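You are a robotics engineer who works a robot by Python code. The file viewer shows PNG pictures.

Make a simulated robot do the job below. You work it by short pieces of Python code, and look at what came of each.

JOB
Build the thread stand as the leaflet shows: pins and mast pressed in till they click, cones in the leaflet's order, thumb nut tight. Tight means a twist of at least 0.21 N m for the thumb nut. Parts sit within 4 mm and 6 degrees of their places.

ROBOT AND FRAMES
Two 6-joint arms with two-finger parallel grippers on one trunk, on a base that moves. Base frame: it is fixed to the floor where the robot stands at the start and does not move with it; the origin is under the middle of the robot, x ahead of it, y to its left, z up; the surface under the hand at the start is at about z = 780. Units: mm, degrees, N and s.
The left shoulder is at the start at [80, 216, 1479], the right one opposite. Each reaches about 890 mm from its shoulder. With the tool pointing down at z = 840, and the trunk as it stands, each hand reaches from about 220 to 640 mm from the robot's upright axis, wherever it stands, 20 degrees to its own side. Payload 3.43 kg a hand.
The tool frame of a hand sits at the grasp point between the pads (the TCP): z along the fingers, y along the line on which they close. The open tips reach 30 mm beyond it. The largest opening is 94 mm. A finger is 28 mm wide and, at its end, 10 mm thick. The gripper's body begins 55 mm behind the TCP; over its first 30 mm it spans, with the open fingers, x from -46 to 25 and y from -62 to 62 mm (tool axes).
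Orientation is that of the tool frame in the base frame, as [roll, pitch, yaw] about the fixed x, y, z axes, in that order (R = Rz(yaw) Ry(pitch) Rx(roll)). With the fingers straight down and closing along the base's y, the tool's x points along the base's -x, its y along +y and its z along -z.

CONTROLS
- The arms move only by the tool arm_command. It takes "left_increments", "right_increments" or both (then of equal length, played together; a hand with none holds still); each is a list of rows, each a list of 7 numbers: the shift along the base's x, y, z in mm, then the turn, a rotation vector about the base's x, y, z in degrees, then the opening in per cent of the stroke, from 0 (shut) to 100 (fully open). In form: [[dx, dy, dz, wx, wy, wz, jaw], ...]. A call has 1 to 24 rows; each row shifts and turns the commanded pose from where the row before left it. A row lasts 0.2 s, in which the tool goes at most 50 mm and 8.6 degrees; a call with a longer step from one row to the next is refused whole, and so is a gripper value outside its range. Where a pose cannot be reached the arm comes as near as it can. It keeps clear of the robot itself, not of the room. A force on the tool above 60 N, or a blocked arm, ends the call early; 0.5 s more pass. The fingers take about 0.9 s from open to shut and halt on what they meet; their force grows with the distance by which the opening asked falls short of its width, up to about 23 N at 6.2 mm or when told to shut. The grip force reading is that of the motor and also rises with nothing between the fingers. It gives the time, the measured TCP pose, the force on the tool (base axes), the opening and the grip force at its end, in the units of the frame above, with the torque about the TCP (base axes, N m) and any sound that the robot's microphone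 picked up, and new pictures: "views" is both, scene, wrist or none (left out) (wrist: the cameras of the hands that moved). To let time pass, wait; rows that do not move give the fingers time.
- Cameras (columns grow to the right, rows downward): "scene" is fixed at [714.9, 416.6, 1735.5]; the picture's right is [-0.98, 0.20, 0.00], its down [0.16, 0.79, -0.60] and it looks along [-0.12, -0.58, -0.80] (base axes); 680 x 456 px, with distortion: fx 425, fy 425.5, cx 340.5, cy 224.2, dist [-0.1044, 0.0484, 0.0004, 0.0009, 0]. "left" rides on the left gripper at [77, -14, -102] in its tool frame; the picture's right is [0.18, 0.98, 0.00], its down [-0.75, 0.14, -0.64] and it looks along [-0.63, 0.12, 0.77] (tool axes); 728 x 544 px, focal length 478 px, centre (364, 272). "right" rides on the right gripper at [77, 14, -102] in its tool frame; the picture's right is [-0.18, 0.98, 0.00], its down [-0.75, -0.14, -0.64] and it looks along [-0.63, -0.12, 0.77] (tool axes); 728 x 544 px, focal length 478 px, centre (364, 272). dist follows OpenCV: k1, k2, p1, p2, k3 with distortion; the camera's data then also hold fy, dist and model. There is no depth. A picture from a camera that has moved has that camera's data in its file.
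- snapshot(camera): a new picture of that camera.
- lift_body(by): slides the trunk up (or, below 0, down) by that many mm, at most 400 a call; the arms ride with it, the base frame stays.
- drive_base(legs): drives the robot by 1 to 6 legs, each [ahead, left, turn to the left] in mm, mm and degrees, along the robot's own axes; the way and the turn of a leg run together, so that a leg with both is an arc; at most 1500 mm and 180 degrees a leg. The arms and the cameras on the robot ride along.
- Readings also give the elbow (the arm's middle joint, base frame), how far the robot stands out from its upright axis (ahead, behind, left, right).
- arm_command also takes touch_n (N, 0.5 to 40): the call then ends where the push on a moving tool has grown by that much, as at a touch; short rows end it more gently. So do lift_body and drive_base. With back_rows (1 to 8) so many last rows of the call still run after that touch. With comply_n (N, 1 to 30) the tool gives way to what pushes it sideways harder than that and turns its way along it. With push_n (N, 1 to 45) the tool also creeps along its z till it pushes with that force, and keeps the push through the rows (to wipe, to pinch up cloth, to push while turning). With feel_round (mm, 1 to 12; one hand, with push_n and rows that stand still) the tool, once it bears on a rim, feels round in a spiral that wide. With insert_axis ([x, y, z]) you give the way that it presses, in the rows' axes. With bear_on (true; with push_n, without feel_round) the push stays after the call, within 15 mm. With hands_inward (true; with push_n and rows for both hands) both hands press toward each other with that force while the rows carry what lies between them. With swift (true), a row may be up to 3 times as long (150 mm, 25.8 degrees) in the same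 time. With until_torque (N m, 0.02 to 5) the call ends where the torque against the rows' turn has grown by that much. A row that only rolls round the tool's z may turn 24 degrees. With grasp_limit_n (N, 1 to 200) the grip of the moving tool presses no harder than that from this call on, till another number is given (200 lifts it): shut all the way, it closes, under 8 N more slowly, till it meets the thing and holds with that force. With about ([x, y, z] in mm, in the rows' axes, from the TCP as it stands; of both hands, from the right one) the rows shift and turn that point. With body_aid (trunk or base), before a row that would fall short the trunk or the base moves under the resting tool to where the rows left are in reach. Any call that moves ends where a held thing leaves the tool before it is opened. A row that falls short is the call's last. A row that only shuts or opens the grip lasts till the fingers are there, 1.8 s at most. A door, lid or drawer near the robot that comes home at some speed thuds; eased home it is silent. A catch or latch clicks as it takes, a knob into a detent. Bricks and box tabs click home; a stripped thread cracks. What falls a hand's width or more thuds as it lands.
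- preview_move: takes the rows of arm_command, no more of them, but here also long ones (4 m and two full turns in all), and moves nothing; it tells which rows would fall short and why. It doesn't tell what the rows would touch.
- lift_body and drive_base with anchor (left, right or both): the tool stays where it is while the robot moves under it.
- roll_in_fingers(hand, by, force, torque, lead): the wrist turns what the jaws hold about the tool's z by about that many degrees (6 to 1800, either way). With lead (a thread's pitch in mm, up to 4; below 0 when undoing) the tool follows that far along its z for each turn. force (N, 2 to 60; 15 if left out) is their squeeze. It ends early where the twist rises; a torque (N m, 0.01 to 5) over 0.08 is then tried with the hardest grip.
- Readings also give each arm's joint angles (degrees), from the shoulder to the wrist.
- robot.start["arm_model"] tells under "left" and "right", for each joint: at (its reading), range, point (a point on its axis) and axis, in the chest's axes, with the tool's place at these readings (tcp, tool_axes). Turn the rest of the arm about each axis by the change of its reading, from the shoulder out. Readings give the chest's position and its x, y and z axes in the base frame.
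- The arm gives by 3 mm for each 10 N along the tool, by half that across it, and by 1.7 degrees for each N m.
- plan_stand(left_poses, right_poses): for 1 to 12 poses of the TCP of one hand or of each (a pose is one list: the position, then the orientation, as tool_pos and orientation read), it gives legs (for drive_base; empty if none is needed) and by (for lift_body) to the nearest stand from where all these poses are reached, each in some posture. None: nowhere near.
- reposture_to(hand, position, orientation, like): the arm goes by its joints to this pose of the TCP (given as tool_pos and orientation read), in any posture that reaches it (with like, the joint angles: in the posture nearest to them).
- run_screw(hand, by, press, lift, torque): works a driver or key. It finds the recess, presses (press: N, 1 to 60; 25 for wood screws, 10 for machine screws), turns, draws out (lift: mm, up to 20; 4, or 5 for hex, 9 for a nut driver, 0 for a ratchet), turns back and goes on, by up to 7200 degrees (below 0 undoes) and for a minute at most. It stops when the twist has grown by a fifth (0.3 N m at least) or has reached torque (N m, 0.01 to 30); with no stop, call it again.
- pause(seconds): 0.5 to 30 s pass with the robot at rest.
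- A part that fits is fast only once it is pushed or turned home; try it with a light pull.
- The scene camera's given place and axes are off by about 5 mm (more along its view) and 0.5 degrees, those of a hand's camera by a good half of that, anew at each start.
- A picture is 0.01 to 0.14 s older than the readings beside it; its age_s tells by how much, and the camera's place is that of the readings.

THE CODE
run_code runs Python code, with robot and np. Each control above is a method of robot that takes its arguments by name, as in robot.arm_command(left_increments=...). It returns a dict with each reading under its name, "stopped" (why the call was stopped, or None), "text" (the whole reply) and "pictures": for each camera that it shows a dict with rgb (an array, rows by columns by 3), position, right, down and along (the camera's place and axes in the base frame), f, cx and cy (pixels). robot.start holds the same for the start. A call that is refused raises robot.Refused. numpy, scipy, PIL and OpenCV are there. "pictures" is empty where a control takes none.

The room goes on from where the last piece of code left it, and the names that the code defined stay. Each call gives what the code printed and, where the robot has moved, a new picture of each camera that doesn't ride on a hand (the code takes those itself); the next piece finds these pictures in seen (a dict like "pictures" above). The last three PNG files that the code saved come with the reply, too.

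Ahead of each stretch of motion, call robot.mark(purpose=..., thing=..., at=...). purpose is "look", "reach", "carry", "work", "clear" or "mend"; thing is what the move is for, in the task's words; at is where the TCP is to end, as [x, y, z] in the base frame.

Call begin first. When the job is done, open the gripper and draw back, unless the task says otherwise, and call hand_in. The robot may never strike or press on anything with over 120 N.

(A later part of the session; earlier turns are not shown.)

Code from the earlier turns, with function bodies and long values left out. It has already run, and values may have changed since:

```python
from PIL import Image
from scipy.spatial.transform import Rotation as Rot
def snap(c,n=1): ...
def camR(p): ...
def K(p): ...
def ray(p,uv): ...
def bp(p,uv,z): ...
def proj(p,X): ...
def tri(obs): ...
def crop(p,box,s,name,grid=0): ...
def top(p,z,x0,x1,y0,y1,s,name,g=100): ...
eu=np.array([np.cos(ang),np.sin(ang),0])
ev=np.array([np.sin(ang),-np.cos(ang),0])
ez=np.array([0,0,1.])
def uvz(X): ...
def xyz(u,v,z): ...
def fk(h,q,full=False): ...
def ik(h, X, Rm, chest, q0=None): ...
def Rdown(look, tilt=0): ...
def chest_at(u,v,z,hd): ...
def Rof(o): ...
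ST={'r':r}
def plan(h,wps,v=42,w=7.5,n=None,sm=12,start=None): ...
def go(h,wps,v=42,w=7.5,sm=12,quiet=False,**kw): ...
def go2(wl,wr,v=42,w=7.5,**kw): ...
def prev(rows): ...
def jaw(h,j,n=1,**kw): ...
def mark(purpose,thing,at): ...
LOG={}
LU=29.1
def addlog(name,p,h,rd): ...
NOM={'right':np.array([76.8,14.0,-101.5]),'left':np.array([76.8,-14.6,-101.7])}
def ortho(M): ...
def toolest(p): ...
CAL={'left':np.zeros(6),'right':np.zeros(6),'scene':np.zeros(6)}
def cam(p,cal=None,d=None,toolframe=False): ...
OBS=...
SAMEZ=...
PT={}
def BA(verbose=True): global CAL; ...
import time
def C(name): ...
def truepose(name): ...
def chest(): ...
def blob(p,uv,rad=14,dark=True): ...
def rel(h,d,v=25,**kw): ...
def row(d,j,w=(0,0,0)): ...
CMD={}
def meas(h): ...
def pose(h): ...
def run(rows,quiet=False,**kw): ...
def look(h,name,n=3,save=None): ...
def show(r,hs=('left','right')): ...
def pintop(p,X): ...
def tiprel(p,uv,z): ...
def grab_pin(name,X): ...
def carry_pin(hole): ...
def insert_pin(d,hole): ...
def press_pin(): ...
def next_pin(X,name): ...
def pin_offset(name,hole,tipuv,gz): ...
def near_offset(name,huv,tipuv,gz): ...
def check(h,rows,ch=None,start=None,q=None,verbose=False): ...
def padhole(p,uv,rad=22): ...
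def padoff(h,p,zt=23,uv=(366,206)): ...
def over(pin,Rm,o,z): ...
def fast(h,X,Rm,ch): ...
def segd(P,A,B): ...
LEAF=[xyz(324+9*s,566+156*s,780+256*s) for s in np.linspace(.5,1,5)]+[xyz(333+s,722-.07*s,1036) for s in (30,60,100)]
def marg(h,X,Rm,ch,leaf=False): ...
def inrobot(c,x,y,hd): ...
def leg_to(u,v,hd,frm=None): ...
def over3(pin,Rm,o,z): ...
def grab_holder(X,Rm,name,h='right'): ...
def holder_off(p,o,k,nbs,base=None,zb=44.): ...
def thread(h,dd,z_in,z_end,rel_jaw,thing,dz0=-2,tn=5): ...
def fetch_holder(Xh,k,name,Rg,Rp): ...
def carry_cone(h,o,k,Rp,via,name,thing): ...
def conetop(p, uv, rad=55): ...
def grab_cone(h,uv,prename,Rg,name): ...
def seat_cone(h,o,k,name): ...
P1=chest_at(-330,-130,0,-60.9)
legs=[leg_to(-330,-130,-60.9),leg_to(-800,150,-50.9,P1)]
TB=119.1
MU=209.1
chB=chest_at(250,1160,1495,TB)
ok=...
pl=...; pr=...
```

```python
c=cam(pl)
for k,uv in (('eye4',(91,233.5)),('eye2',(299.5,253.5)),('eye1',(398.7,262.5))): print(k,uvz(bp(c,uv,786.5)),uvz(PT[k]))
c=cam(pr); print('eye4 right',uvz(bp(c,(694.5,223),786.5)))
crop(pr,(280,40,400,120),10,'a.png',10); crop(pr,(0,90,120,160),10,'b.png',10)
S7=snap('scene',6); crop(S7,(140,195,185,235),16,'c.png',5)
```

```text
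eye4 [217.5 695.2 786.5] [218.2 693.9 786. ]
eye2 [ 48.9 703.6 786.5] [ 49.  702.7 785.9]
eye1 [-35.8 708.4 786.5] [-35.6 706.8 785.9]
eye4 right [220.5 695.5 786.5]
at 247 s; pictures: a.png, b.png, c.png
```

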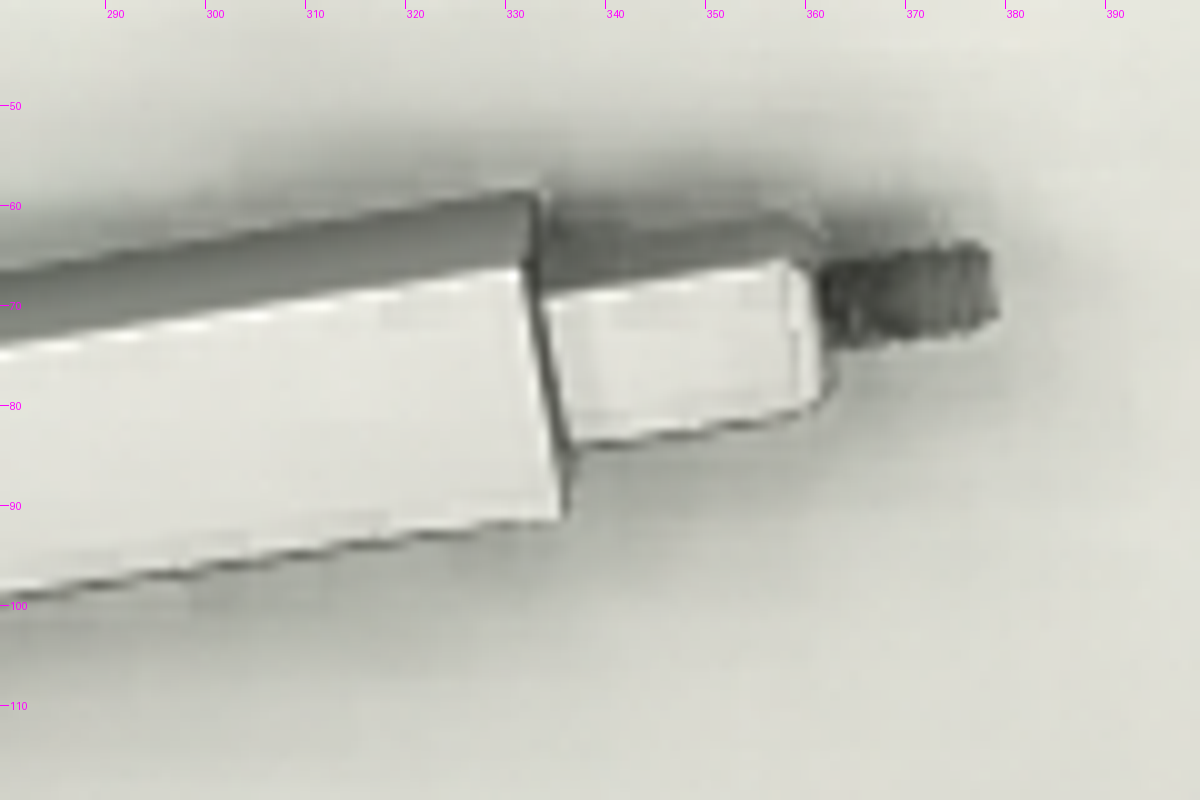

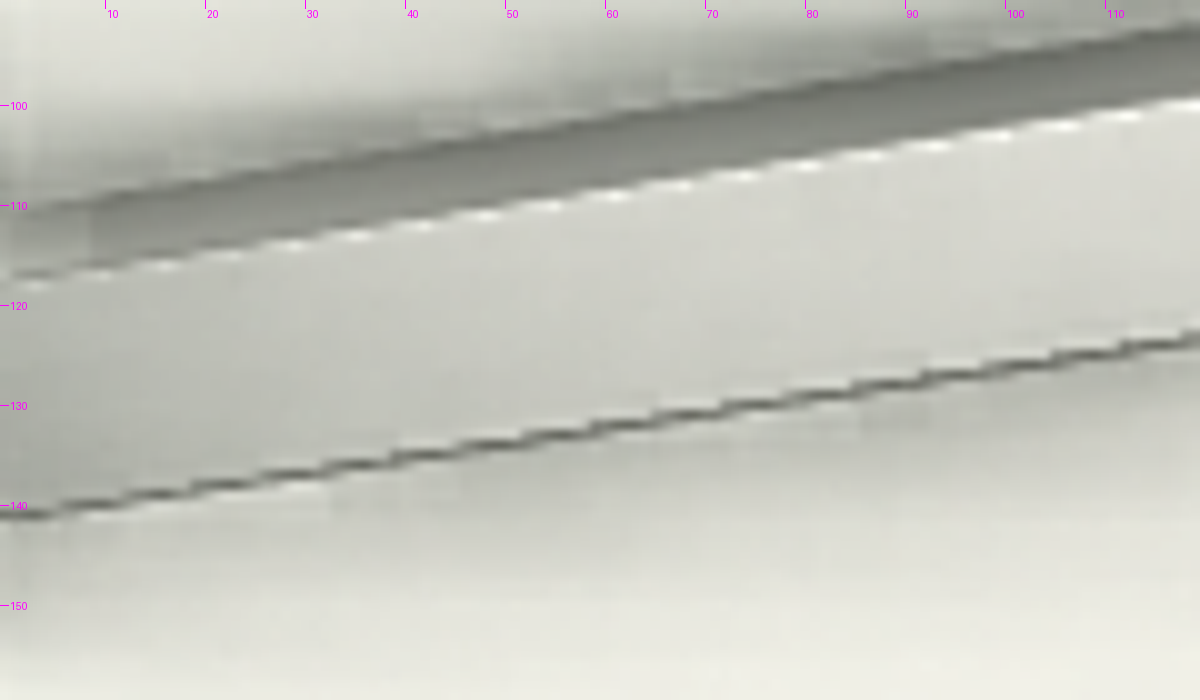

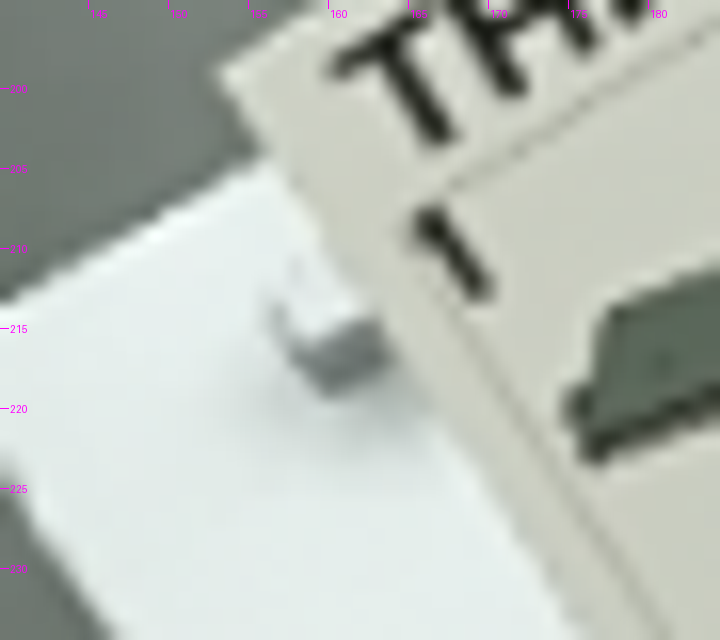

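```python
c=cam(LOG['rback'])
for z in (794,796):
    print(z,[uvz(bp(c,uv,z)) for uv in ((331.5,66.2),(335.3,91.3),(5,117.6),(5,140.7))])
print('bottom edge',uvz(bp(c,(332.5,58.7),780)),uvz(bp(c,(10,109.3),780)))
print('tenon',[uvz(bp(c,uv,793)) for uv in ((334,69.5),(336.5,84),(360.3,67),(361.5,79))],'stud',[uvz(bp(c,uv,788)) for uv in ((378.3,64),(379.3,71.5),(362,65.5),(363,74.5))])
cs=cam(LOG['S']); print('end',uvz(bp(cs,(160,219.2),780)),uvz(bp(cs,(158.6,216.2),796)))
crop(LOG['h3hov'],(90,0,250,120),8,'a.png',10); crop(LOG['holdChov'],(570,105,690,215),8,'b.png',10); crop(LOG['bluehov'],(570,0,680,100),8,'c.png',10)
```

```text
794 [array([477.6, 869.3, 794. ]), array([478.8, 853.7, 794. ]), array([700.3, 878.2, 794. ]), array([711.2, 863.5, 794. ])]
796 [array([477.4, 869.8, 796. ]), array([478.6, 854.3, 796. ]), array([698.7, 878.7, 796. ]), array([709.4, 864.1, 796. ])]
bottom edge [477.6 869.8 780. ] [704.7 879.3 780. ]
tenon [array([476.7, 866.8, 793. ]), array([477.1, 857.7, 793. ]), array([460.1, 865.1, 793. ]), array([460.7, 857.8, 793. ])] stud [array([448.8, 863.3, 788. ]), array([448.9, 858.7, 788. ]), array([459.2, 864.4, 788. ]), array([459.6, 858.8, 788. ])]
end [746.1 862.  780. ] [745.8 859.8 796. ]
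at 247 s; pictures: a.png, b.png, c.png
```

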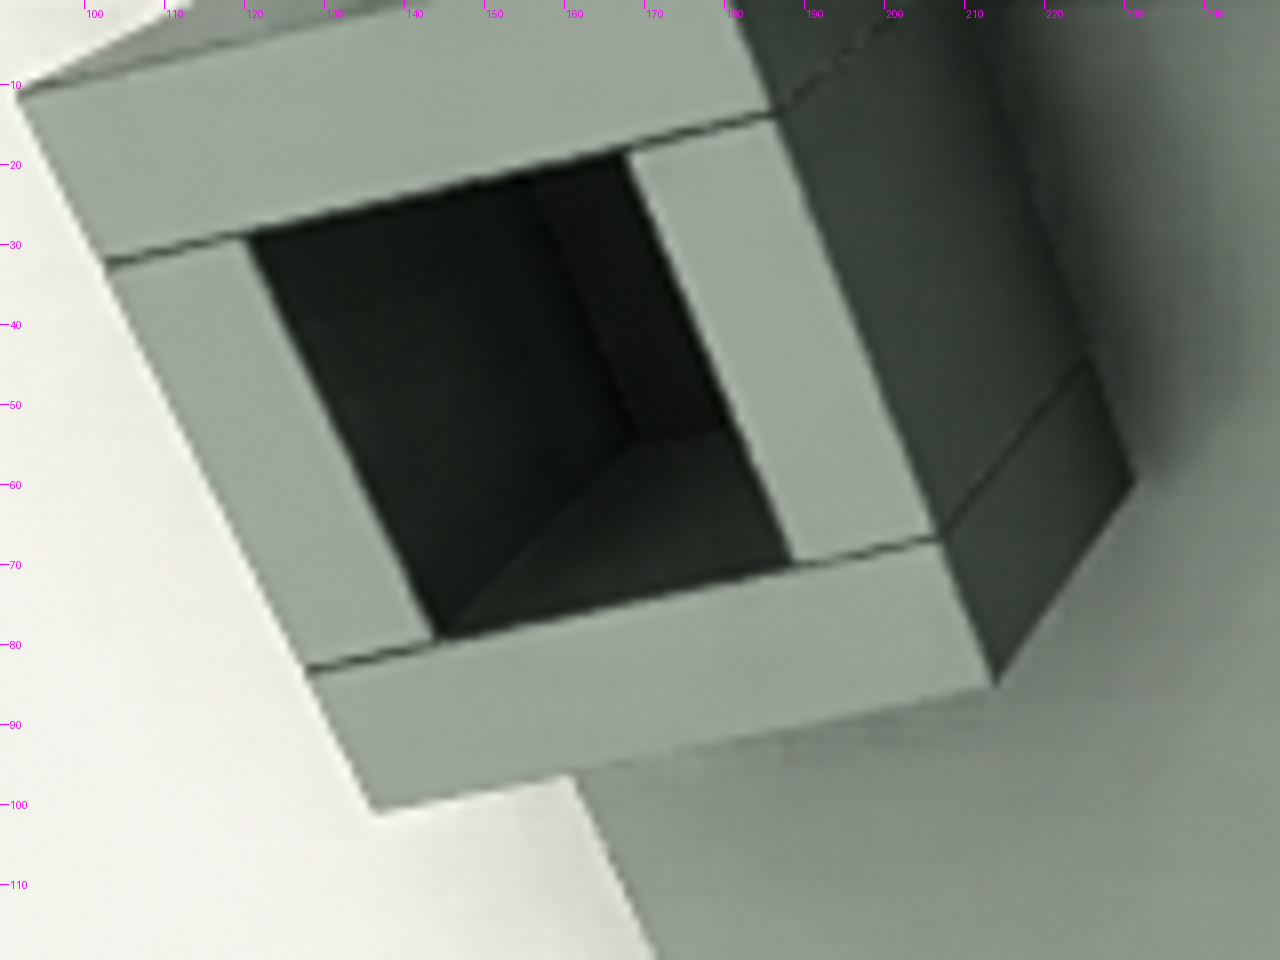

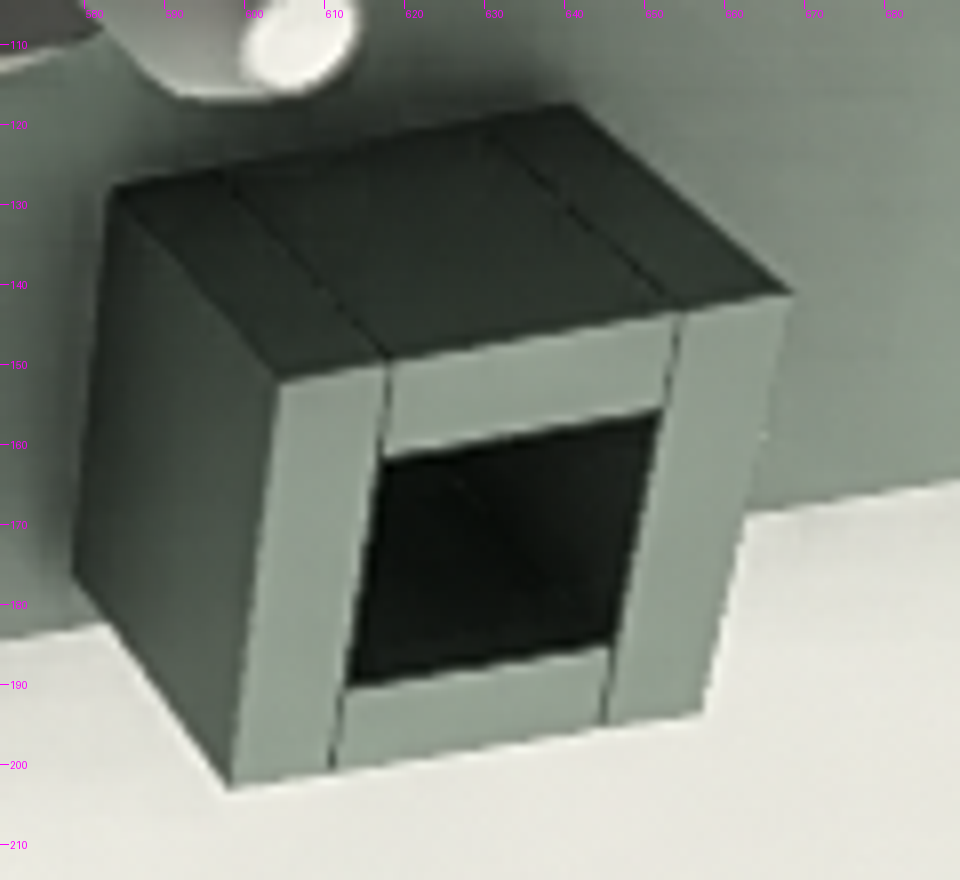

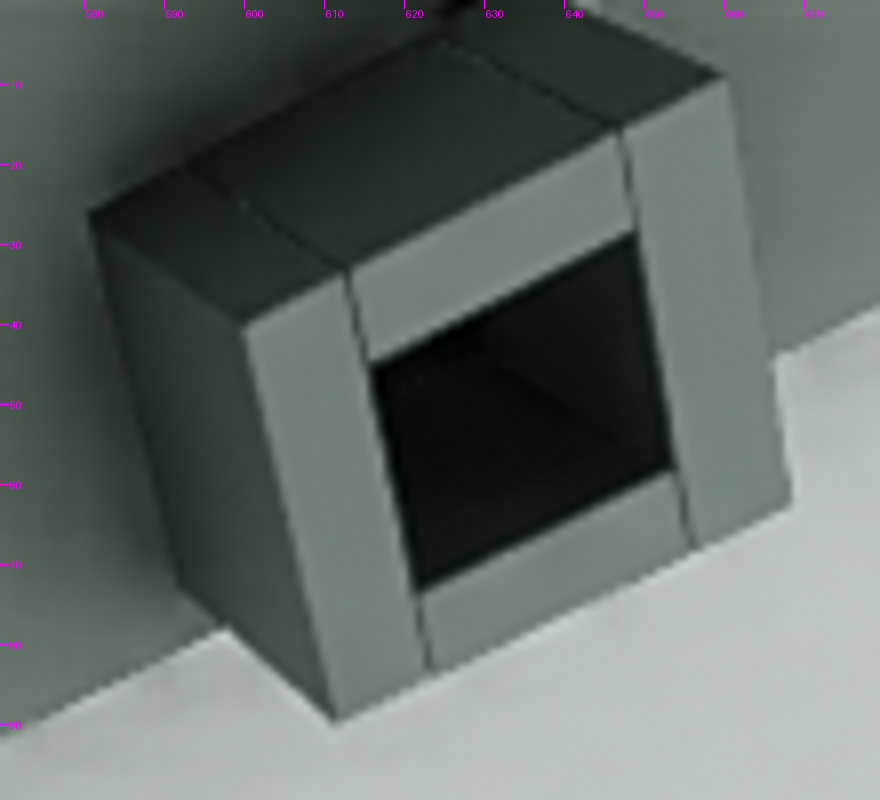

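```python
OBS['h3hov'].update(mp=(120.4,28.6),mm=(167.7,18.3),pm=(189.1,70.3),pp=(144.2,79.6),o_pm=(213.9,85.6),o_pp=(136.3,101.2),o_mp=(91.3,11.4),b_pm=(231.7,59.6))
OBS['holdChov']=dict(mm=(617.4,161.9),pm=(652.6,155.7),pp=(646.1,185.1),mp=(612.6,190.8),o_mm=(604.3,152.4),o_pm=(668.7,141.1),o_pp=(657.4,193.6),o_mp=(598.2,203.3),b_mm=(583.3,127.9),b_pm=(641.3,117.3))
OBS['bluehov']=dict(mm=(615.6,45.3),pm=(649.1,28.4),pp=(653.9,57.9),mp=(621.8,73.9),o_mm=(599.9,40.7),o_pm=(660.1,8.8),o_pp=(668.7,62.7),o_mp=(611.4,89.8),b_mm=(580.6,25.9),
   eye4=blob(LOG['bluehov'],(687,268),5)[0],eye3=blob(LOG['bluehov'],(585,308),5)[0])
OBS['lback']=dict(eye4=blob(LOG['lback'],(91,233),5)[0],eye2=blob(LOG['lback'],(299,253),5)[0],eye1=blob(LOG['lback'],(399,262),5)[0])
OBS['rback']=dict(eye4=blob(LOG['rback'],(694,223),5)[0])
OBS['greenpre']=dict(eye1=blob(LOG['greenpre'],(589,199),6)[0])
print(OBS['bluehov']['eye4'],OBS['bluehov']['eye3'],OBS['lback'],OBS['rback'],OBS['greenpre'])
SAMEZ.append(['mm','pm','pp','mp','o_mm','o_pm','o_pp','o_mp']); SAMEZ[8]+=['b_mm','b_pm']
t0=time.time(); BA(); print(time.time()-t0)
CT={h:cam(LOG['R0' if h=='right' else 'L0'],CAL,toolframe=True) for h in NOM}
```

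```text
(np.float64(686.2608695652174), np.float64(268.4782608695652)) (np.float64(584.0), np.float64(307.5)) {'eye4': (np.float64(90.66666666666667), np.float64(232.88888888888889)), 'eye2': (np.float64(299.2857142857143), np.float64(252.92857142857142)), 'eye1': (np.float64(398.60869565217394), np.float64(262.2173913043478))} {'eye4': (np.float64(693.4516129032259), np.float64(222.70967741935485))} {'eye1': (np.float64(589.2280701754386), np.float64(199.03508771929825))}
R0 rms 0.31 [('hub4', array([-0.6,  1.2]))]
R1 rms 0.25 []
r2 rms 0.38 [('hub4', array([ 0.1, -1.3]))]
pin1pre rms 0.34 [('blk1', array([ 0.3, -1.2]))]
S rms 0.23 []
L0 rms 0.16 []
l3 rms 0.3 []
h1hov rms 0.16 []
pin1grip rms 0.33 []
h1hov2 rms 0.14 []
padApre2 rms 0.12 []
l5 rms 0.47 []
padCpre2 rms 0.01 []
r5 rms 0.12 []
h2hov rms 0.02 []
h3hov rms 0.15 []
h4hov rms 0.02 []
holdChov rms 0.14 []
bluehov rms 0.2 []
lback rms 0.15 []
rback rms 0.15 []
greenpre rms 0.18 []
fing right [-0.3 -0.2  1.  -0.3  1.1 -0.  -0.8  0.8] [14.1  0.4 30.8]
fing left [-0.6  0.4  0.  -0.5] [14.1  0.4 30.8]
left [1.17, -2.17, -2.82, -0.09, -0.12, -0.13]
right [0.98, 0.6, -2.8, -0.08, -0.04, -0.09]
scene [-0.98, 3.69, 3.08, 0.08, -0.33, 0.49]
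{'hub1': [75.6, 623.6, 796.2], 'hub2': [100.9, 622.3, 796.1], 'hub3': [102.3, 647.8, 796.2], 'hub4': [76.9, 649.2, 796.1], 'eye1': [-34.8, 707.3, 785.0], 'eye2': [49.9, 703.1, 785.0], 'eye3': [134.6, 698.8, 785.1], 'eye4': [219.5, 694.2, 785.0], 'holdA': [-19.8, 808.0, 821.7], 'blk1': [23.6, 767.2, 798.8], 'blk2': [26.1, 816.7, 798.8], 'blk1b': [24.2, 767.4, 777.1], 'hubb': [75.6, 623.7, 777.0], 'pin3': [130.4, 788.6, 882.8], 'padB': [-131.9, 795.8, 786.2], 'pin1': [50.9, 791.1, 882.8], 'pin2': [91.1, 789.3, 882.8], 'padA': [611.8, 340.7, 786.2], 'white': [467.1, 444.9, 889.1], 'blue': [591.5, 435.0, 889.1], 'orange': [716.9, 367.7, 889.0], 'tabL': [390.0, 427.2, 783.6], 'nut': [-20.6, 550.2, 792.9], 'holdB': [-78.3, 462.8, 821.7], 'padC': [-200.4, 452.8, 786.2], 'h1': [70.5, 409.5, 793.7], 'h2': [155.0, 408.5, 793.7], 'h3': [240.3, 408.7, 793.7], 'h4': [325.0, 408.4, 793.7], 'plBR': [18.1, 494.1, 793.7], 'mp': [189.8, 482.4, 823.6], 'mm': [189.8, 465.6, 823.6], 'pm': [206.5, 465.6, 823.6], 'pp': [206.5, 482.4, 823.6], 'o_pm': [212.9, 459.0, 823.6], 'o_pp': [213.1, 488.8, 823.6], 'o_mp': [183.3, 488.9, 823.6], 'b_pm': [212.9, 459.0, 793.7], 'o_mm': [182.9, 459.3, 823.6], 'b_mm': [183.2, 459.2, 793.7]}
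25.436660766601562
at 247 s; pictures: none, as the robot has not moved
```

```python
MH=29.1-2.36; em=np.array([np.cos(np.radians(MH)),np.sin(np.radians(MH)),0]); Rm=Rdown(MH+180,-45)
def onmast(u): return xyz(u,861.5+(u-478.2)*9.4/228,0)
pre=onmast(600)+[0,0,935]
wr=[(xyz(560,868,975),Rdown(MH+160,-32),52),(pre,Rm,46)]
rows=plan('right',wr); ok=check('right',rows); prev({'right':rows})
if ok:
    mark('reach','mast',onmast(595.3)+[0,0,812.5]); r=run({'right':rows})
    pr=look('right','mastpre',save='r.png'); print(proj(cam(pr),[onmast(746)+[0,0,793],onmast(607)+[0,0,793]]))
```

```text
right rows 15 max step 17 ik err 1.2 min elbow r 214 min elbow z 1134 wrist -115 elbow 105..129 J7 -85..-4
every row is in reach
t 250.0 stopped None chest z 1494.5
  right uvz [601.5 865.8 935.9] ori [179.9, -45.0, 27.0] F [-0.6, -0.9, -0.7] T [0.02, 0.0, -0.02] w 43.0 gf 0.1 q [-0.5, -19.4, 0.0, 105.2, -45.0, -88.8, -85.5]
[[362.9  42.9]
 [394.5 272.2]]
at 250 s; pictures: scene, r.png
```

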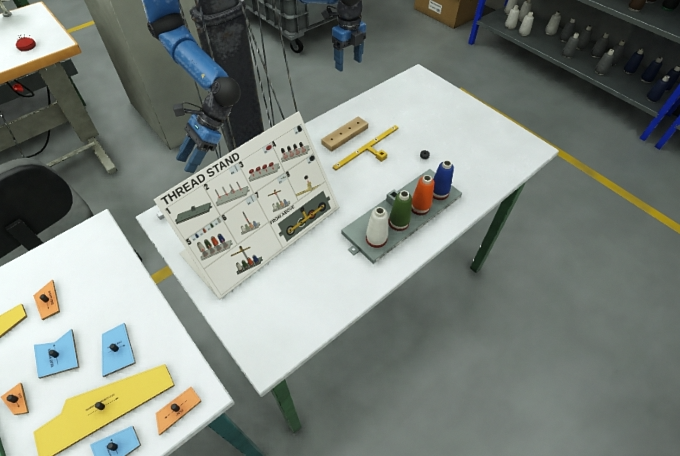

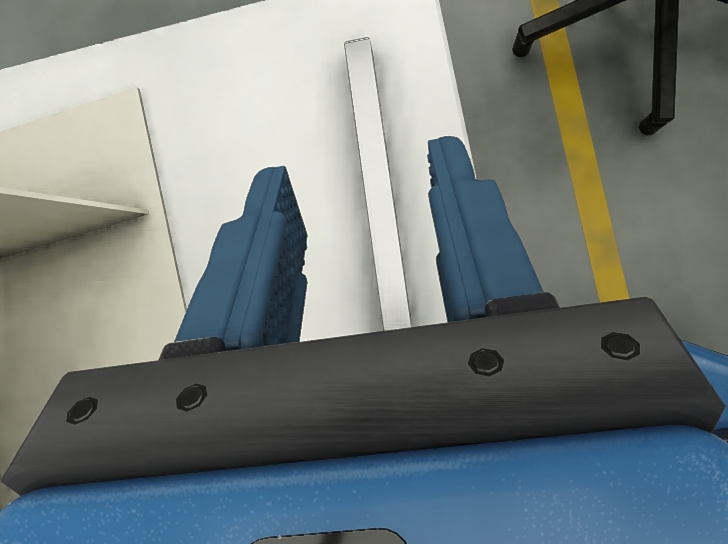

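```python
crop(pr,(330,20,390,70),16,'a.png',5); crop(pr,(365,290,425,340),16,'b.png',5)
```

```text
at 250 s; pictures: a.png, b.png
```

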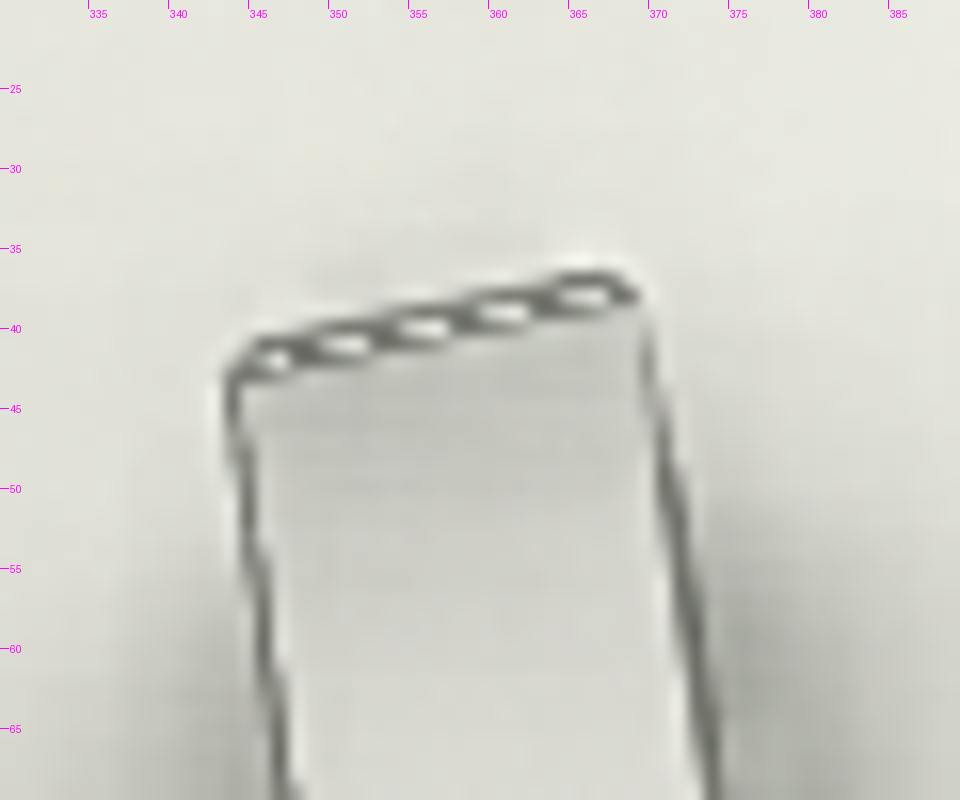

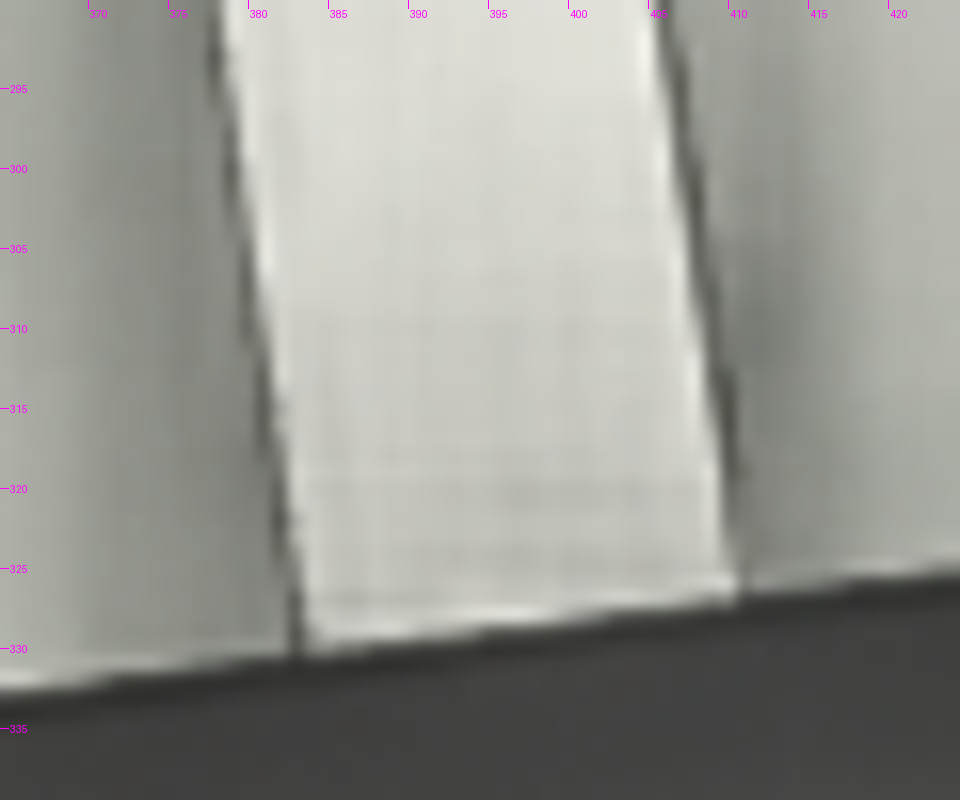

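```python
c=cam(pr); Q=[bp(c,uv,794) for uv in ((343.8,43.3),(369.5,38.3),(382.2,322),(410.2,320))]; print([uvz(q) for q in Q])
A=(Q[0]+Q[1])/2; B=(Q[2]+Q[3])/2; em=(A-B)/np.linalg.norm(A-B); MH=np.degrees(np.arctan2(em[1],em[0])); print('heading',MH,'foot',uvz(A))
foot=A+1.5*em; foot[2]=787.7
com=foot-em*(uvz(foot)[0]-(478.2+(uvz(foot)[0]-478.2)/2-4.5)); print('com',uvz(com))
Rm=Rdown(MH+180,-45); tgt=com-11.7*em; tgt[2]=812
wr=[(tgt+[0,0,40],Rm,44),(tgt+[0,0,8],None,42,20)]
rows=plan('right',wr,v=35); assert check('right',rows); r=run({'right':rows})
r=run({'right':[row((tgt-pose('right')[0])/2,42)]*2},touch_n=2.5)
look('right','mastat',save='a.png')
r=jaw('right',0)
pr=look('right','mastgrip',save='r.png'); t,Rt=toolest(pr); print(uvz(t))
```

```text
[array([748. , 861.3, 794. ]), array([747.3, 876.9, 794. ]), array([580.4, 855.1, 794. ]), array([578.8, 870.8, 794. ])]
heading 26.994804301448628 foot [747.6 869.1 794. ]
com [609.3 864.  787.7]
right rows 5 max step 35 ik err 0.0 min elbow r 217 min elbow z 1133 wrist -87 elbow 77..101 J7 -83..-70
t 251.4 stopped None chest z 1494.5
  right uvz [597.7 863.6 819.9] ori [-179.9, -45.2, 26.6] F [-0.2, -0.5, -0.5] T [-0.03, 0.02, 0.01] w 39.2 gf 0.0 q [-1.6, -11.9, 0.0, 76.9, -47.1, -75.0, -69.4]
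t 252.2 stopped None chest z 1494.5
  right uvz [597.7 862.8 811. ] ori [-179.9, -45.2, 26.5] F [0.2, 0.2, 0.3] T [0.0, -0.01, 0.01] w 39.2 gf 0.0 q [-1.7, -11.2, 0.0, 74.5, -47.4, -73.9, -68.0]
t 253.1 stopped None chest z 1494.5
  right uvz [597.6 862.8 810.9] ori [-179.9, -45.2, 26.5] F [-0.6, -0.7, 0.8] T [0.01, -0.02, -0.03] w 15.5 gf 23.4 q [-1.7, -11.2, 0.0, 74.4, -47.4, -74.0, -68.0]
[597.5 863.3 810.7]
at 253 s; pictures: scene, a.png, r.png
```

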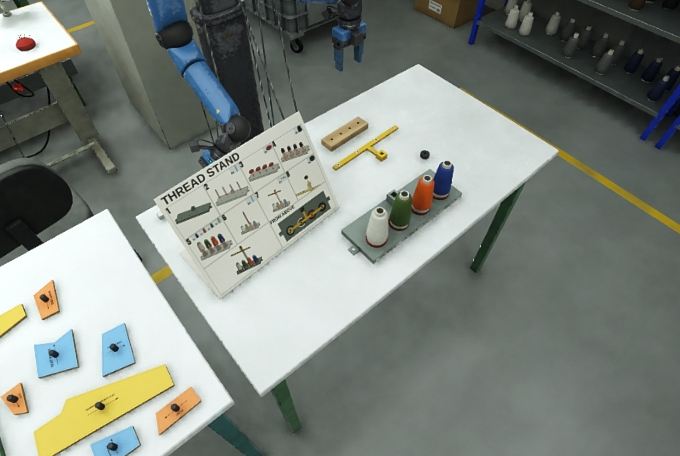

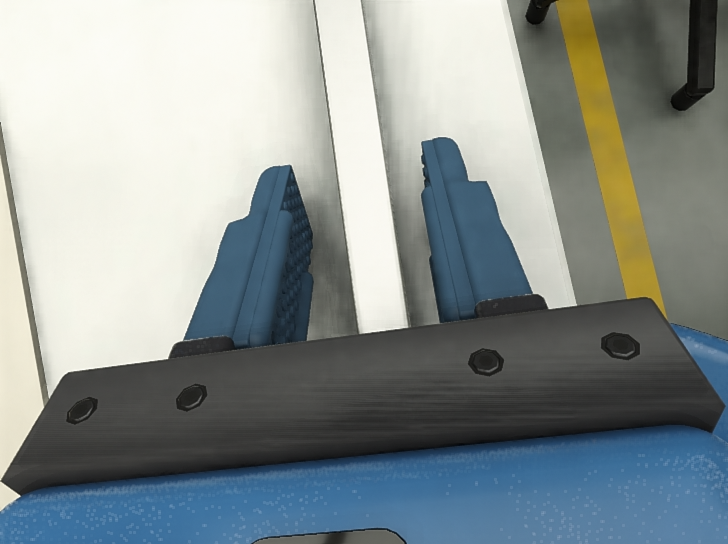

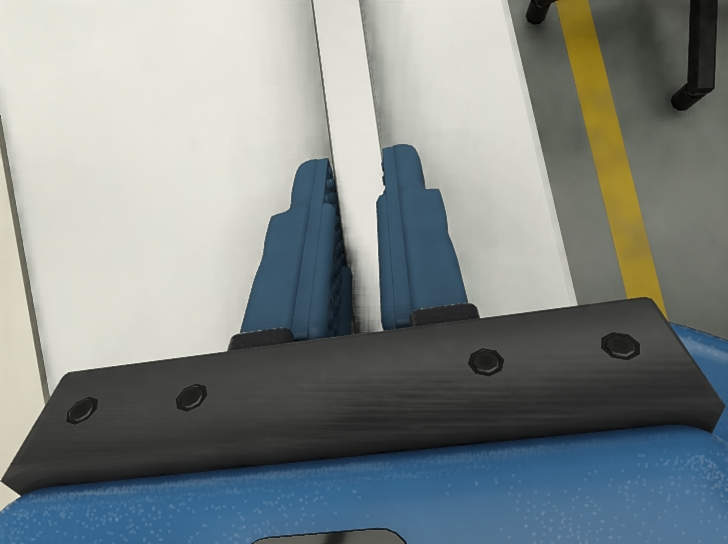

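```python
footT=Rt.T@(foot-t); footT[1]=0; dT=Rt.T@em; print(footT,dT*100)
ti=90-np.degrees(np.arctan2(dT[2],dT[0])); print('tilt for upright',ti)
Ri=Rdown(TB,ti); print(Ri@dT*100)
SOCK=xyz(198.15,474.0,826.3); e=SOCK+[0,0,16]-Ri@footT; print(uvz(e))
tr=pose('right')[0]
wr=[(tr+[0,0,25],Rm,0,15),(tr+xyz(-15,0,95),Rdown(MH+180,-40),0),(xyz(470,855,990),Rdown(MH+170,-5),0),(xyz(280,805,1012),Rdown(TB+50,30),0),(xyz(205,660,1010),Rdown(TB+10,ti),0),(e+xyz(0,30,10),Ri,0),(e,Ri,0,20)]
RW=Rdown(41,15); wl=[(xyz(5,640,985),Rdown(70,6),60),(xyz(45,512,965),RW,60)]
RR=plan('right',wr); N=len(RR); RL=plan('left',wl,n=N)
ok=check('right',RR,verbose=True)&check('left',RL)
tt,Rc=pose('right'); mind=1e9
for a in RR:
    tt=tt+np.array(a[:3]); Rc=Rot.from_rotvec(np.radians(a[3:6])).as_matrix()@Rc; F=tt+Rc@footT; T=F-298*(Rc@dT)
    mind=min(mind,min(segd(P,F,T) for P in LEAF+[xyz(333+s,722-.07*s,1036) for s in range(0,420,30)]))
    print('foot',uvz(F),'top',uvz(T))
print('leaflet',mind)
```

```text
[ 90.7   0.  123.8] [70.5 -0.7 70.9]
tilt for upright 44.844807763121516
[   0.6    0.3 -100. ]
[198.1 497.  994. ]
    [597.6 863.2 819.5] [ -1.8 -11.9   0.   76.8 -47.  -75.  -69.3] 0.0 221
    [597.1 863.2 835.7] [ -1.8 -13.4   0.   81.5 -46.4 -77.1 -71.8] 0.0 219
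    [590.2 863.2 870.9] [ -2.  -16.3   0.   91.9 -43.  -81.9 -77.6] 0.0 218
    [578.9 862.8 906.9] [ -2.5 -18.3   0.  101.7 -39.  -87.6 -82.4] 0.0 219
    [557.  861.3 925.4] [ -2.7 -18.7   0.  108.1 -31.9 -92.5 -83.8] 0.0 219
    [534.2 859.6 942.4] [ -2.8 -18.7   0.  113.3 -24.9 -97.2 -83.7] 0.0 220
    [511.3 858.  959.3] [  -2.6  -18.5    0.   117.9  -18.  -101.5  -82.6] 0.0 219
    [488.5 856.3 976.3] [  -2.2  -18.1    0.   121.8  -11.  -105.2  -80.5] 0.0 219
    [463.6 853.1 990.1] [  -2.4  -17.7    0.   124.5   -4.  -107.5  -76.3] 0.0 219
    [432.5 845.1 994.3] [  -5.4  -17.6    0.   125.2    1.2 -105.7  -67.2] 0.0 223
    [401.  836.8 998. ] [  -8.7  -17.6    0.   125.6    5.7 -102.3  -58.2] 0.0 227
    [ 369.5  828.6 1001.6] [-12.3 -17.7   0.  125.6   9.3 -97.6 -49.5] 0.0 232
    [ 338.   820.3 1005.3] [-16.3 -17.8   0.  125.3  11.7 -91.8 -40.9] 0.0 237
    [ 306.5  812.  1008.9] [-20.7 -17.8   0.  124.5  12.9 -85.  -32.4] 0.0 243
    [ 278.9  800.1 1011.7] [-24.9 -17.2   0.  123.   12.3 -77.9 -24.1] 0.0 246
    [ 264.9  775.9 1011.6] [-28.  -14.7   0.  120.2   7.4 -73.3 -14.7] 0.0 244
    [ 252.   750.8 1011.3] [-30.8 -11.8   0.  116.7   1.9 -69.4  -5.2] 0.0 240
    [ 239.   725.7 1010.9] [-33.3  -8.6   0.  112.7  -4.3 -66.1   4.7] 0.0 234
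    [ 226.   700.5 1010.6] [-35.6  -5.    0.  108.  -11.  -63.7  15. ] 0.0 228
    [ 213.   675.4 1010.2] [-37.7  -0.9   0.  102.5 -18.  -62.   25.6] 0.0 223
    [ 204.3  643.9 1009.3] [-37.8   4.1   0.   95.9 -22.6 -60.9  32.5] 0.0 219
    [ 202.1  602.9 1007.4] [-35.5  10.2   0.   87.9 -23.7 -59.5  34.3] 0.0 225
    [ 199.9  561.7 1005.6] [-33.6  16.7   0.   78.6 -25.2 -57.4  36.9] 0.0 240
    [ 198.3  525.3 1002.8] [-32.1  23.    0.   68.7 -27.  -54.7  40.1] 0.0 259
    [198.2 505.4 996.8] [-31.   26.5   0.   62.1 -27.3 -51.4  40.5] 0.0 272
    [198.1 497.  994. ] [-30.5  28.1   0.   59.  -27.5 -49.8  40.9] 0.0 279
right rows 26 max step 41 ik err 0.0 min elbow r 218 min elbow z 1131 wrist -108 elbow 59..126 J7 -84..41
left rows 26 max step 15 ik err 0.0 min elbow r 214 min elbow z 1130 wrist -108 elbow 46..129 J7 -83..-3
foot [749.2 869.2 796.4] top [451.4 859.3 796.7]
foot [748.7 868.8 812.4] top [450.8 859.7 813.1]
foot [740.6 868.7 841. ] top [443.1 859.8 854.6]
foot [727.3 868.9 868.1] top [431.1 858.8 899.4]
foot [699.2 871.6 868.6] top [409.6 852.2 936.2]
foot [667.9 873.7 868.4] top [389.6 845.8 971.3]
foot [634.4 875.2 869.3] top [ 372.   839.9 1006. ]
foot [598.9 876.  871.5] top [ 356.6  834.4 1040. ]
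foot [560.1 874.8 872.8] top [ 341.1  827.4 1069.2]
foot [516.1 868.4 867.7] top [ 320.1  814.  1085.5]
foot [470.7 860.2 863.3] top [ 300.1  801.7 1100.5]
foot [424.7 850.6 860.2] top [ 281.3  790.9 1114.5]
foot [378.4 839.6 858.5] top [ 263.6  781.5 1127.3]
foot [331.9 827.2 858.3] top [ 246.7  773.6 1138.9]
foot [290.9 810.1 859.1] top [ 233.1  763.3 1147.6]
foot [272.5 781.  858.4] top [ 226.7  739.4 1149.9]
foot [255.7 750.5 857.8] top [ 221.2  715.7 1151.8]
foot [239.6 719.5 857.6] top [ 215.5  692.9 1153.4]
foot [224.2 688.2 857.6] top [ 209.6  671.1 1154.7]
foot [209.6 656.7 857.9] top [ 203.2  650.1 1155.8]
foot [200.8 621.2 857.5] top [ 198.8  621.5 1155.5]
foot [199.8 580.  855.7] top [ 197.8  580.2 1153.7]
foot [198.9 538.7 853.9] top [ 196.9  538.8 1151.8]
foot [198.3 502.3 851.1] top [ 196.3  502.3 1149.1]
foot [198.2 482.4 845.1] top [ 196.1  482.4 1143.1]
foot [198.1 474.  842.3] top [ 196.1  474.  1140.3]
leaflet 84.77734497446733
at 253 s; pictures: none, as the robot has not moved
```

```python
dT=np.array([dT[0],0,dT[2]]); dT/=np.linalg.norm(dT)
mark('carry','mast',e-[0,0,46])
r=run({'right':RR[:3]})
p=look('right','mastlift',save='a.png')
def edges(p,v):
    g=p['rgb'][v-2:v+3].astype(float).mean((0,2)); d=np.gradient(g); return g
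for nm in('mastgrip','mastlift'): 
    g=LOG[nm]['rgb'].astype(float).mean(2)
    print(nm,[(int(300+np.argmin(g[v,300:335])),int(350+np.argmax(np.abs(np.gradient(g[v,350:385]))))) for v in (5,60,120)])
```

```text
t 254.3 stopped None chest z 1494.5
  right uvz [592.3 863.9 871.5] ori [-179.9, -42.2, 27.2] F [-0.5, -0.5, -1.3] T [0.01, 0.0, 0.01] w 15.5 gf 23.1 q [-1.2, -16.6, 0.0, 92.4, -42.7, -81.2, -78.4]
mastgrip [(312, 359), (319, 367), (327, 375)]
mastlift [(312, 359), (320, 367), (327, 375)]
at 254 s; pictures: scene, a.png
```

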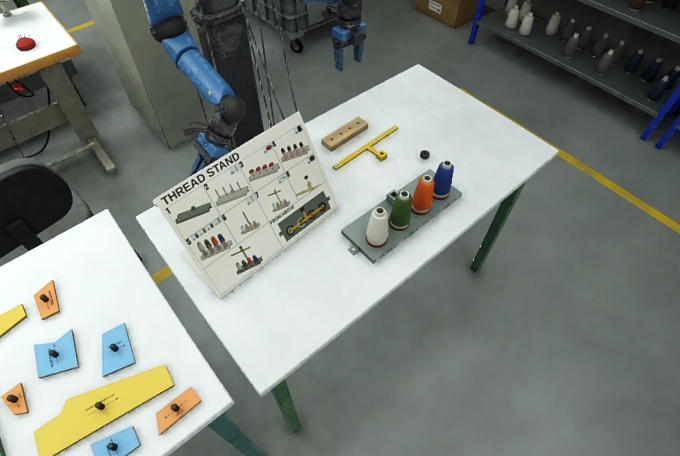

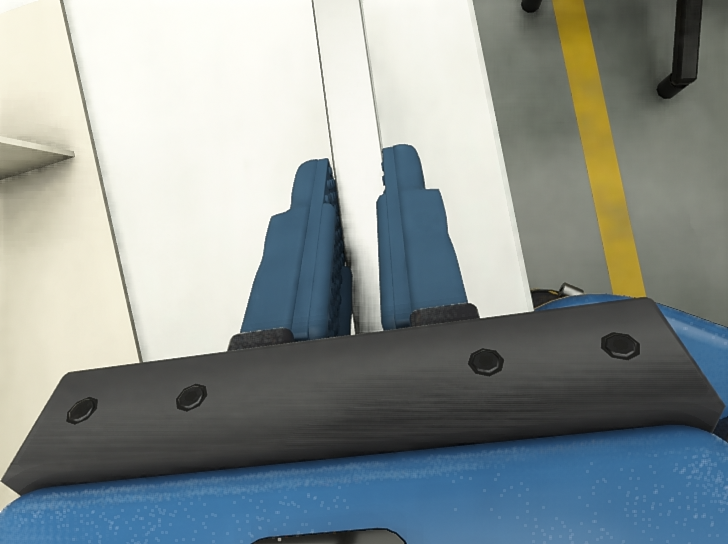

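```python
RR=plan('right',wr[1:]); N=len(RR); RL=plan('left',wl,n=N); print(N)
assert check('right',RR)&check('left',RL)
r=run({'left':RL,'right':RR})
pl=look('left','watch1',n=6,save='l.png'); pr=look('right','masthov',save='r.png')
t,Rt=toolest(pr); F=t+Rt@footT; print('foot',uvz(F),Rt@dT*100,proj(cam(pl),[F-[0,0,2.7],SOCK-[0,0,2.7]]))
```

```text
24
right rows 24 max step 40 ik err 0.0 min elbow r 218 min elbow z 1131 wrist -107 elbow 59..126 J7 -84..41
left rows 24 max step 17 ik err 0.0 min elbow r 214 min elbow z 1130 wrist -108 elbow 46..129 J7 -83..-3
t 259.6 stopped None chest z 1494.5
  left uvz [ 45.8 512.5 964.5] ori [-179.8, 14.9, -138.9] F [0.4, -0.2, -0.1] T [-0.03, 0.0, -0.01] w 56.0 gf 0.1 q [3.7, 38.0, 0.0, 46.2, 14.9, -82.2, -83.0]
  right uvz [199.6 498.6 994.7] ori [-179.6, 44.9, -60.4] F [0.0, 0.0, -1.5] T [-0.06, -0.03, -0.01] w 15.5 gf 22.9 q [-30.4, 27.4, 0.0, 60.3, -27.4, -50.2, 40.3]
foot [200.  476.1 842.3] [   0.3    0.3 -100. ] [[339.  246.6]
 [344.4 228.4]]
at 260 s; pictures: scene, l.png, r.png
```

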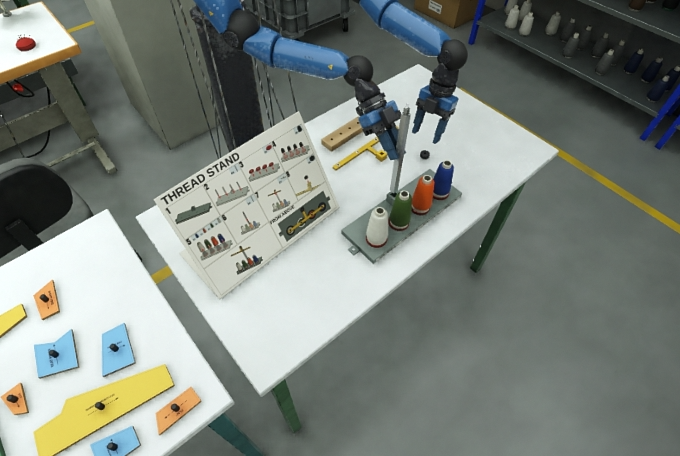

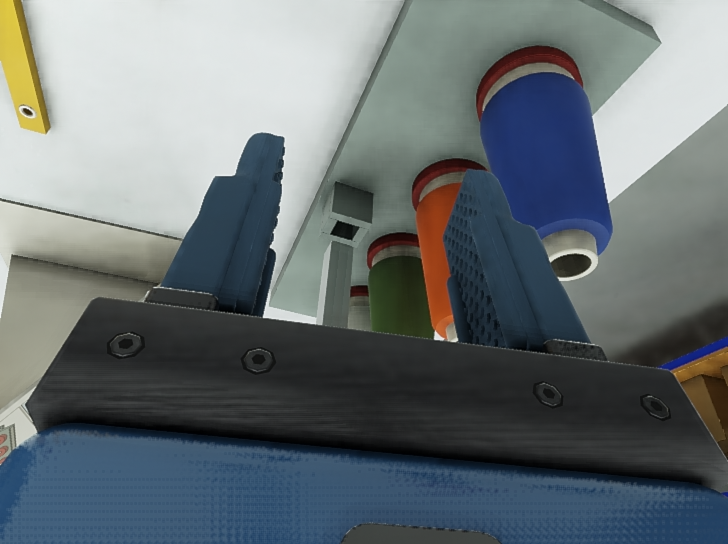

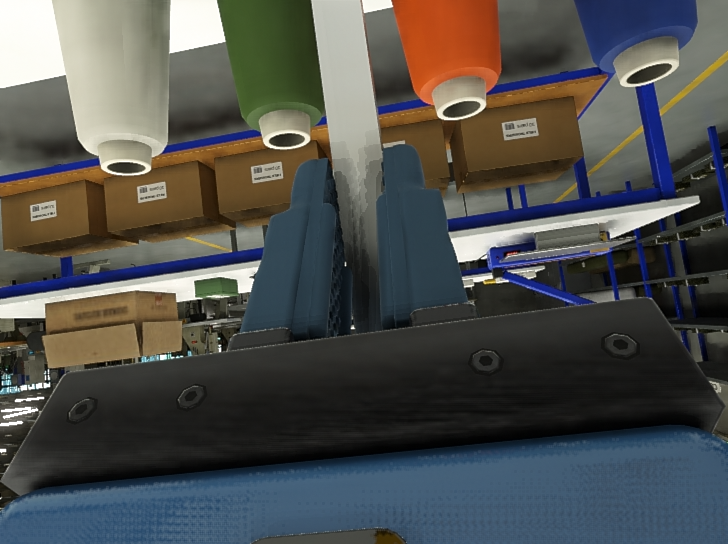

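```python
from PIL import ImageDraw
def overlay(p,c,box,s,polys,name,gain=1.):
    im=Image.fromarray(np.clip(p['rgb']*gain,0,255).astype(np.uint8)).crop(box); im=im.resize((im.width*s,im.height*s),Image.BICUBIC); d=ImageDraw.Draw(im)
    for P,col in polys:
        uv=(np.atleast_2d(proj(c,P))-np.array(box[:2])+.5)*s
        for x,y in uv: d.ellipse([x-3,y-3,x+3,y+3],outline=col)
    for u in range((box[0]//10+1)*10,box[2],10):
        x=(u-box[0]+.5)*s; d.line([(x,0),(x,8)],fill=(255,0,255)); d.text((x+2,8),str(u),fill=(255,0,255))
    for v in range((box[1]//10+1)*10,box[3],10):
        y=(v-box[1]+.5)*s; d.line([(0,y),(8,y)],fill=(255,0,255)); d.text((10,y-5),str(v),fill=(255,0,255))
    im.save(name)
SK=['mm','pm','pp','mp','o_mm','o_pm','o_pp','o_mp','b_mm']
def mastpts(F,ax=ez,hs=(1.5,40,80)): return [F+a*8*eu+b*8*ev+hh*ax for hh in hs for a,b in((-1,-1),(-1,1),(1,-1))]
overlay(pl,cam(pl),(305,170,390,330),9,[([PT[k] for k in SK],(255,0,0)),(mastpts(F-[0,0,2.7]),(255,255,0))],'a.png',1.5)
```

```text
at 260 s; pictures: a.png
```

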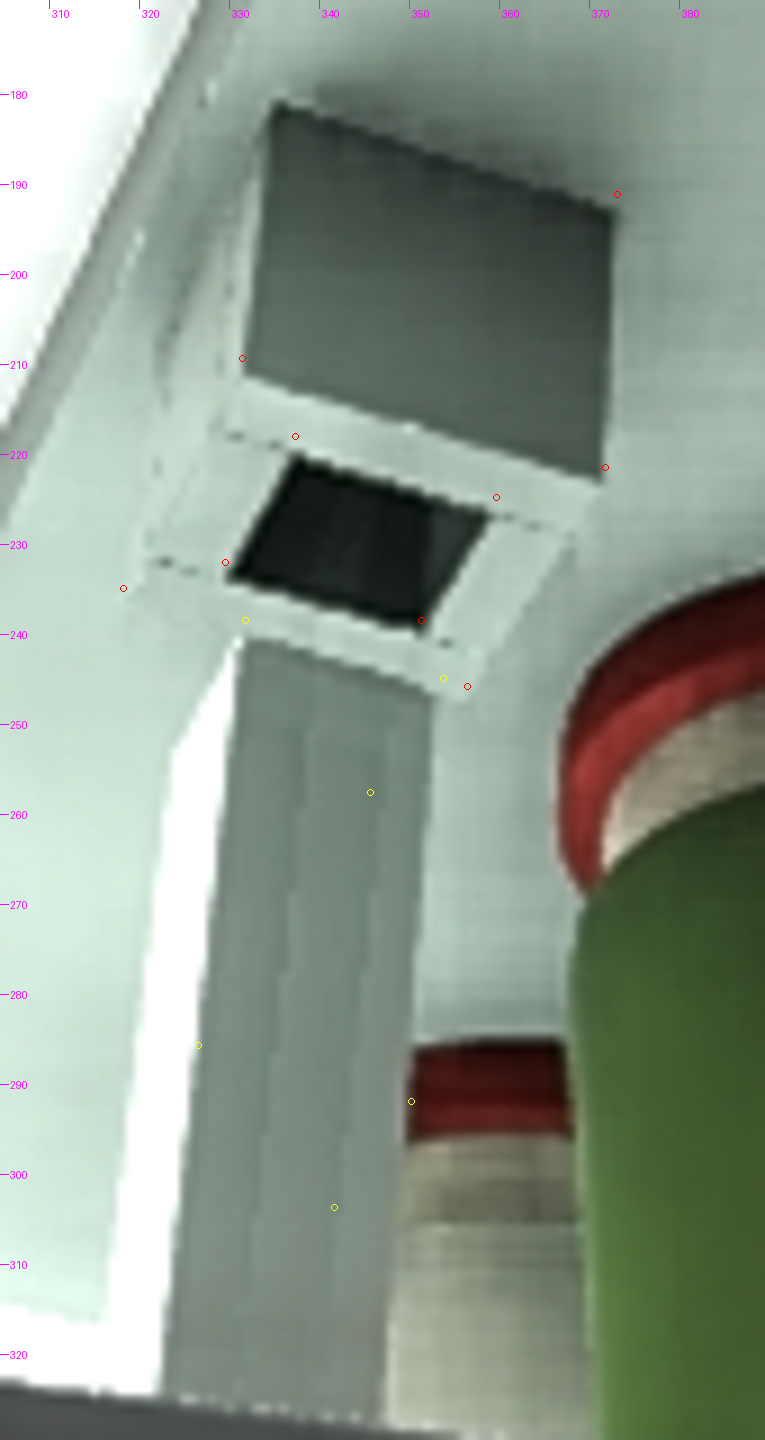

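```python
t0_,R0_=pose('right'); print('cmd',uvz(t0_),'meas',uvz(t))
tgt=t0_+xyz(-1.0,-1.4,-12.5)
r=go('right',[(tgt,Ri,0)],v=12)
pl=look('left','watch2',n=6); pr=look('right','mastnear'); t,Rt=toolest(pr); F=t+Rt@footT; print('foot',uvz(F),Rt@dT*100)
def shifted(p,du):
    c=cam(p); c['cx']+=du[0]; c['cy']+=du[1]; return c
overlay(pl,shifted(pl,(-.15,1.8)),(310,200,380,270),13,[([PT[k] for k in SK],(255,0,0)),(mastpts(F-[0,0,2.7]),(255,255,0))],'a.png',1.4)
```

```text
cmd [198.7 497.6 994.3] meas [199.4 499.2 994. ]
t 260.7 stopped None chest z 1494.5
  right uvz [198.8 495.7 980.2] ori [-179.6, 44.9, -60.4] F [1.0, 0.5, -2.0] T [-0.03, 0.0, -0.04] w 15.5 gf 22.6 q [-30.5, 28.5, 0.0, 56.0, -28.6, -47.5, 42.2]
foot [198.8 472.9 828.8] [   0.3    0.3 -100. ]
at 261 s; pictures: scene, a.png
```

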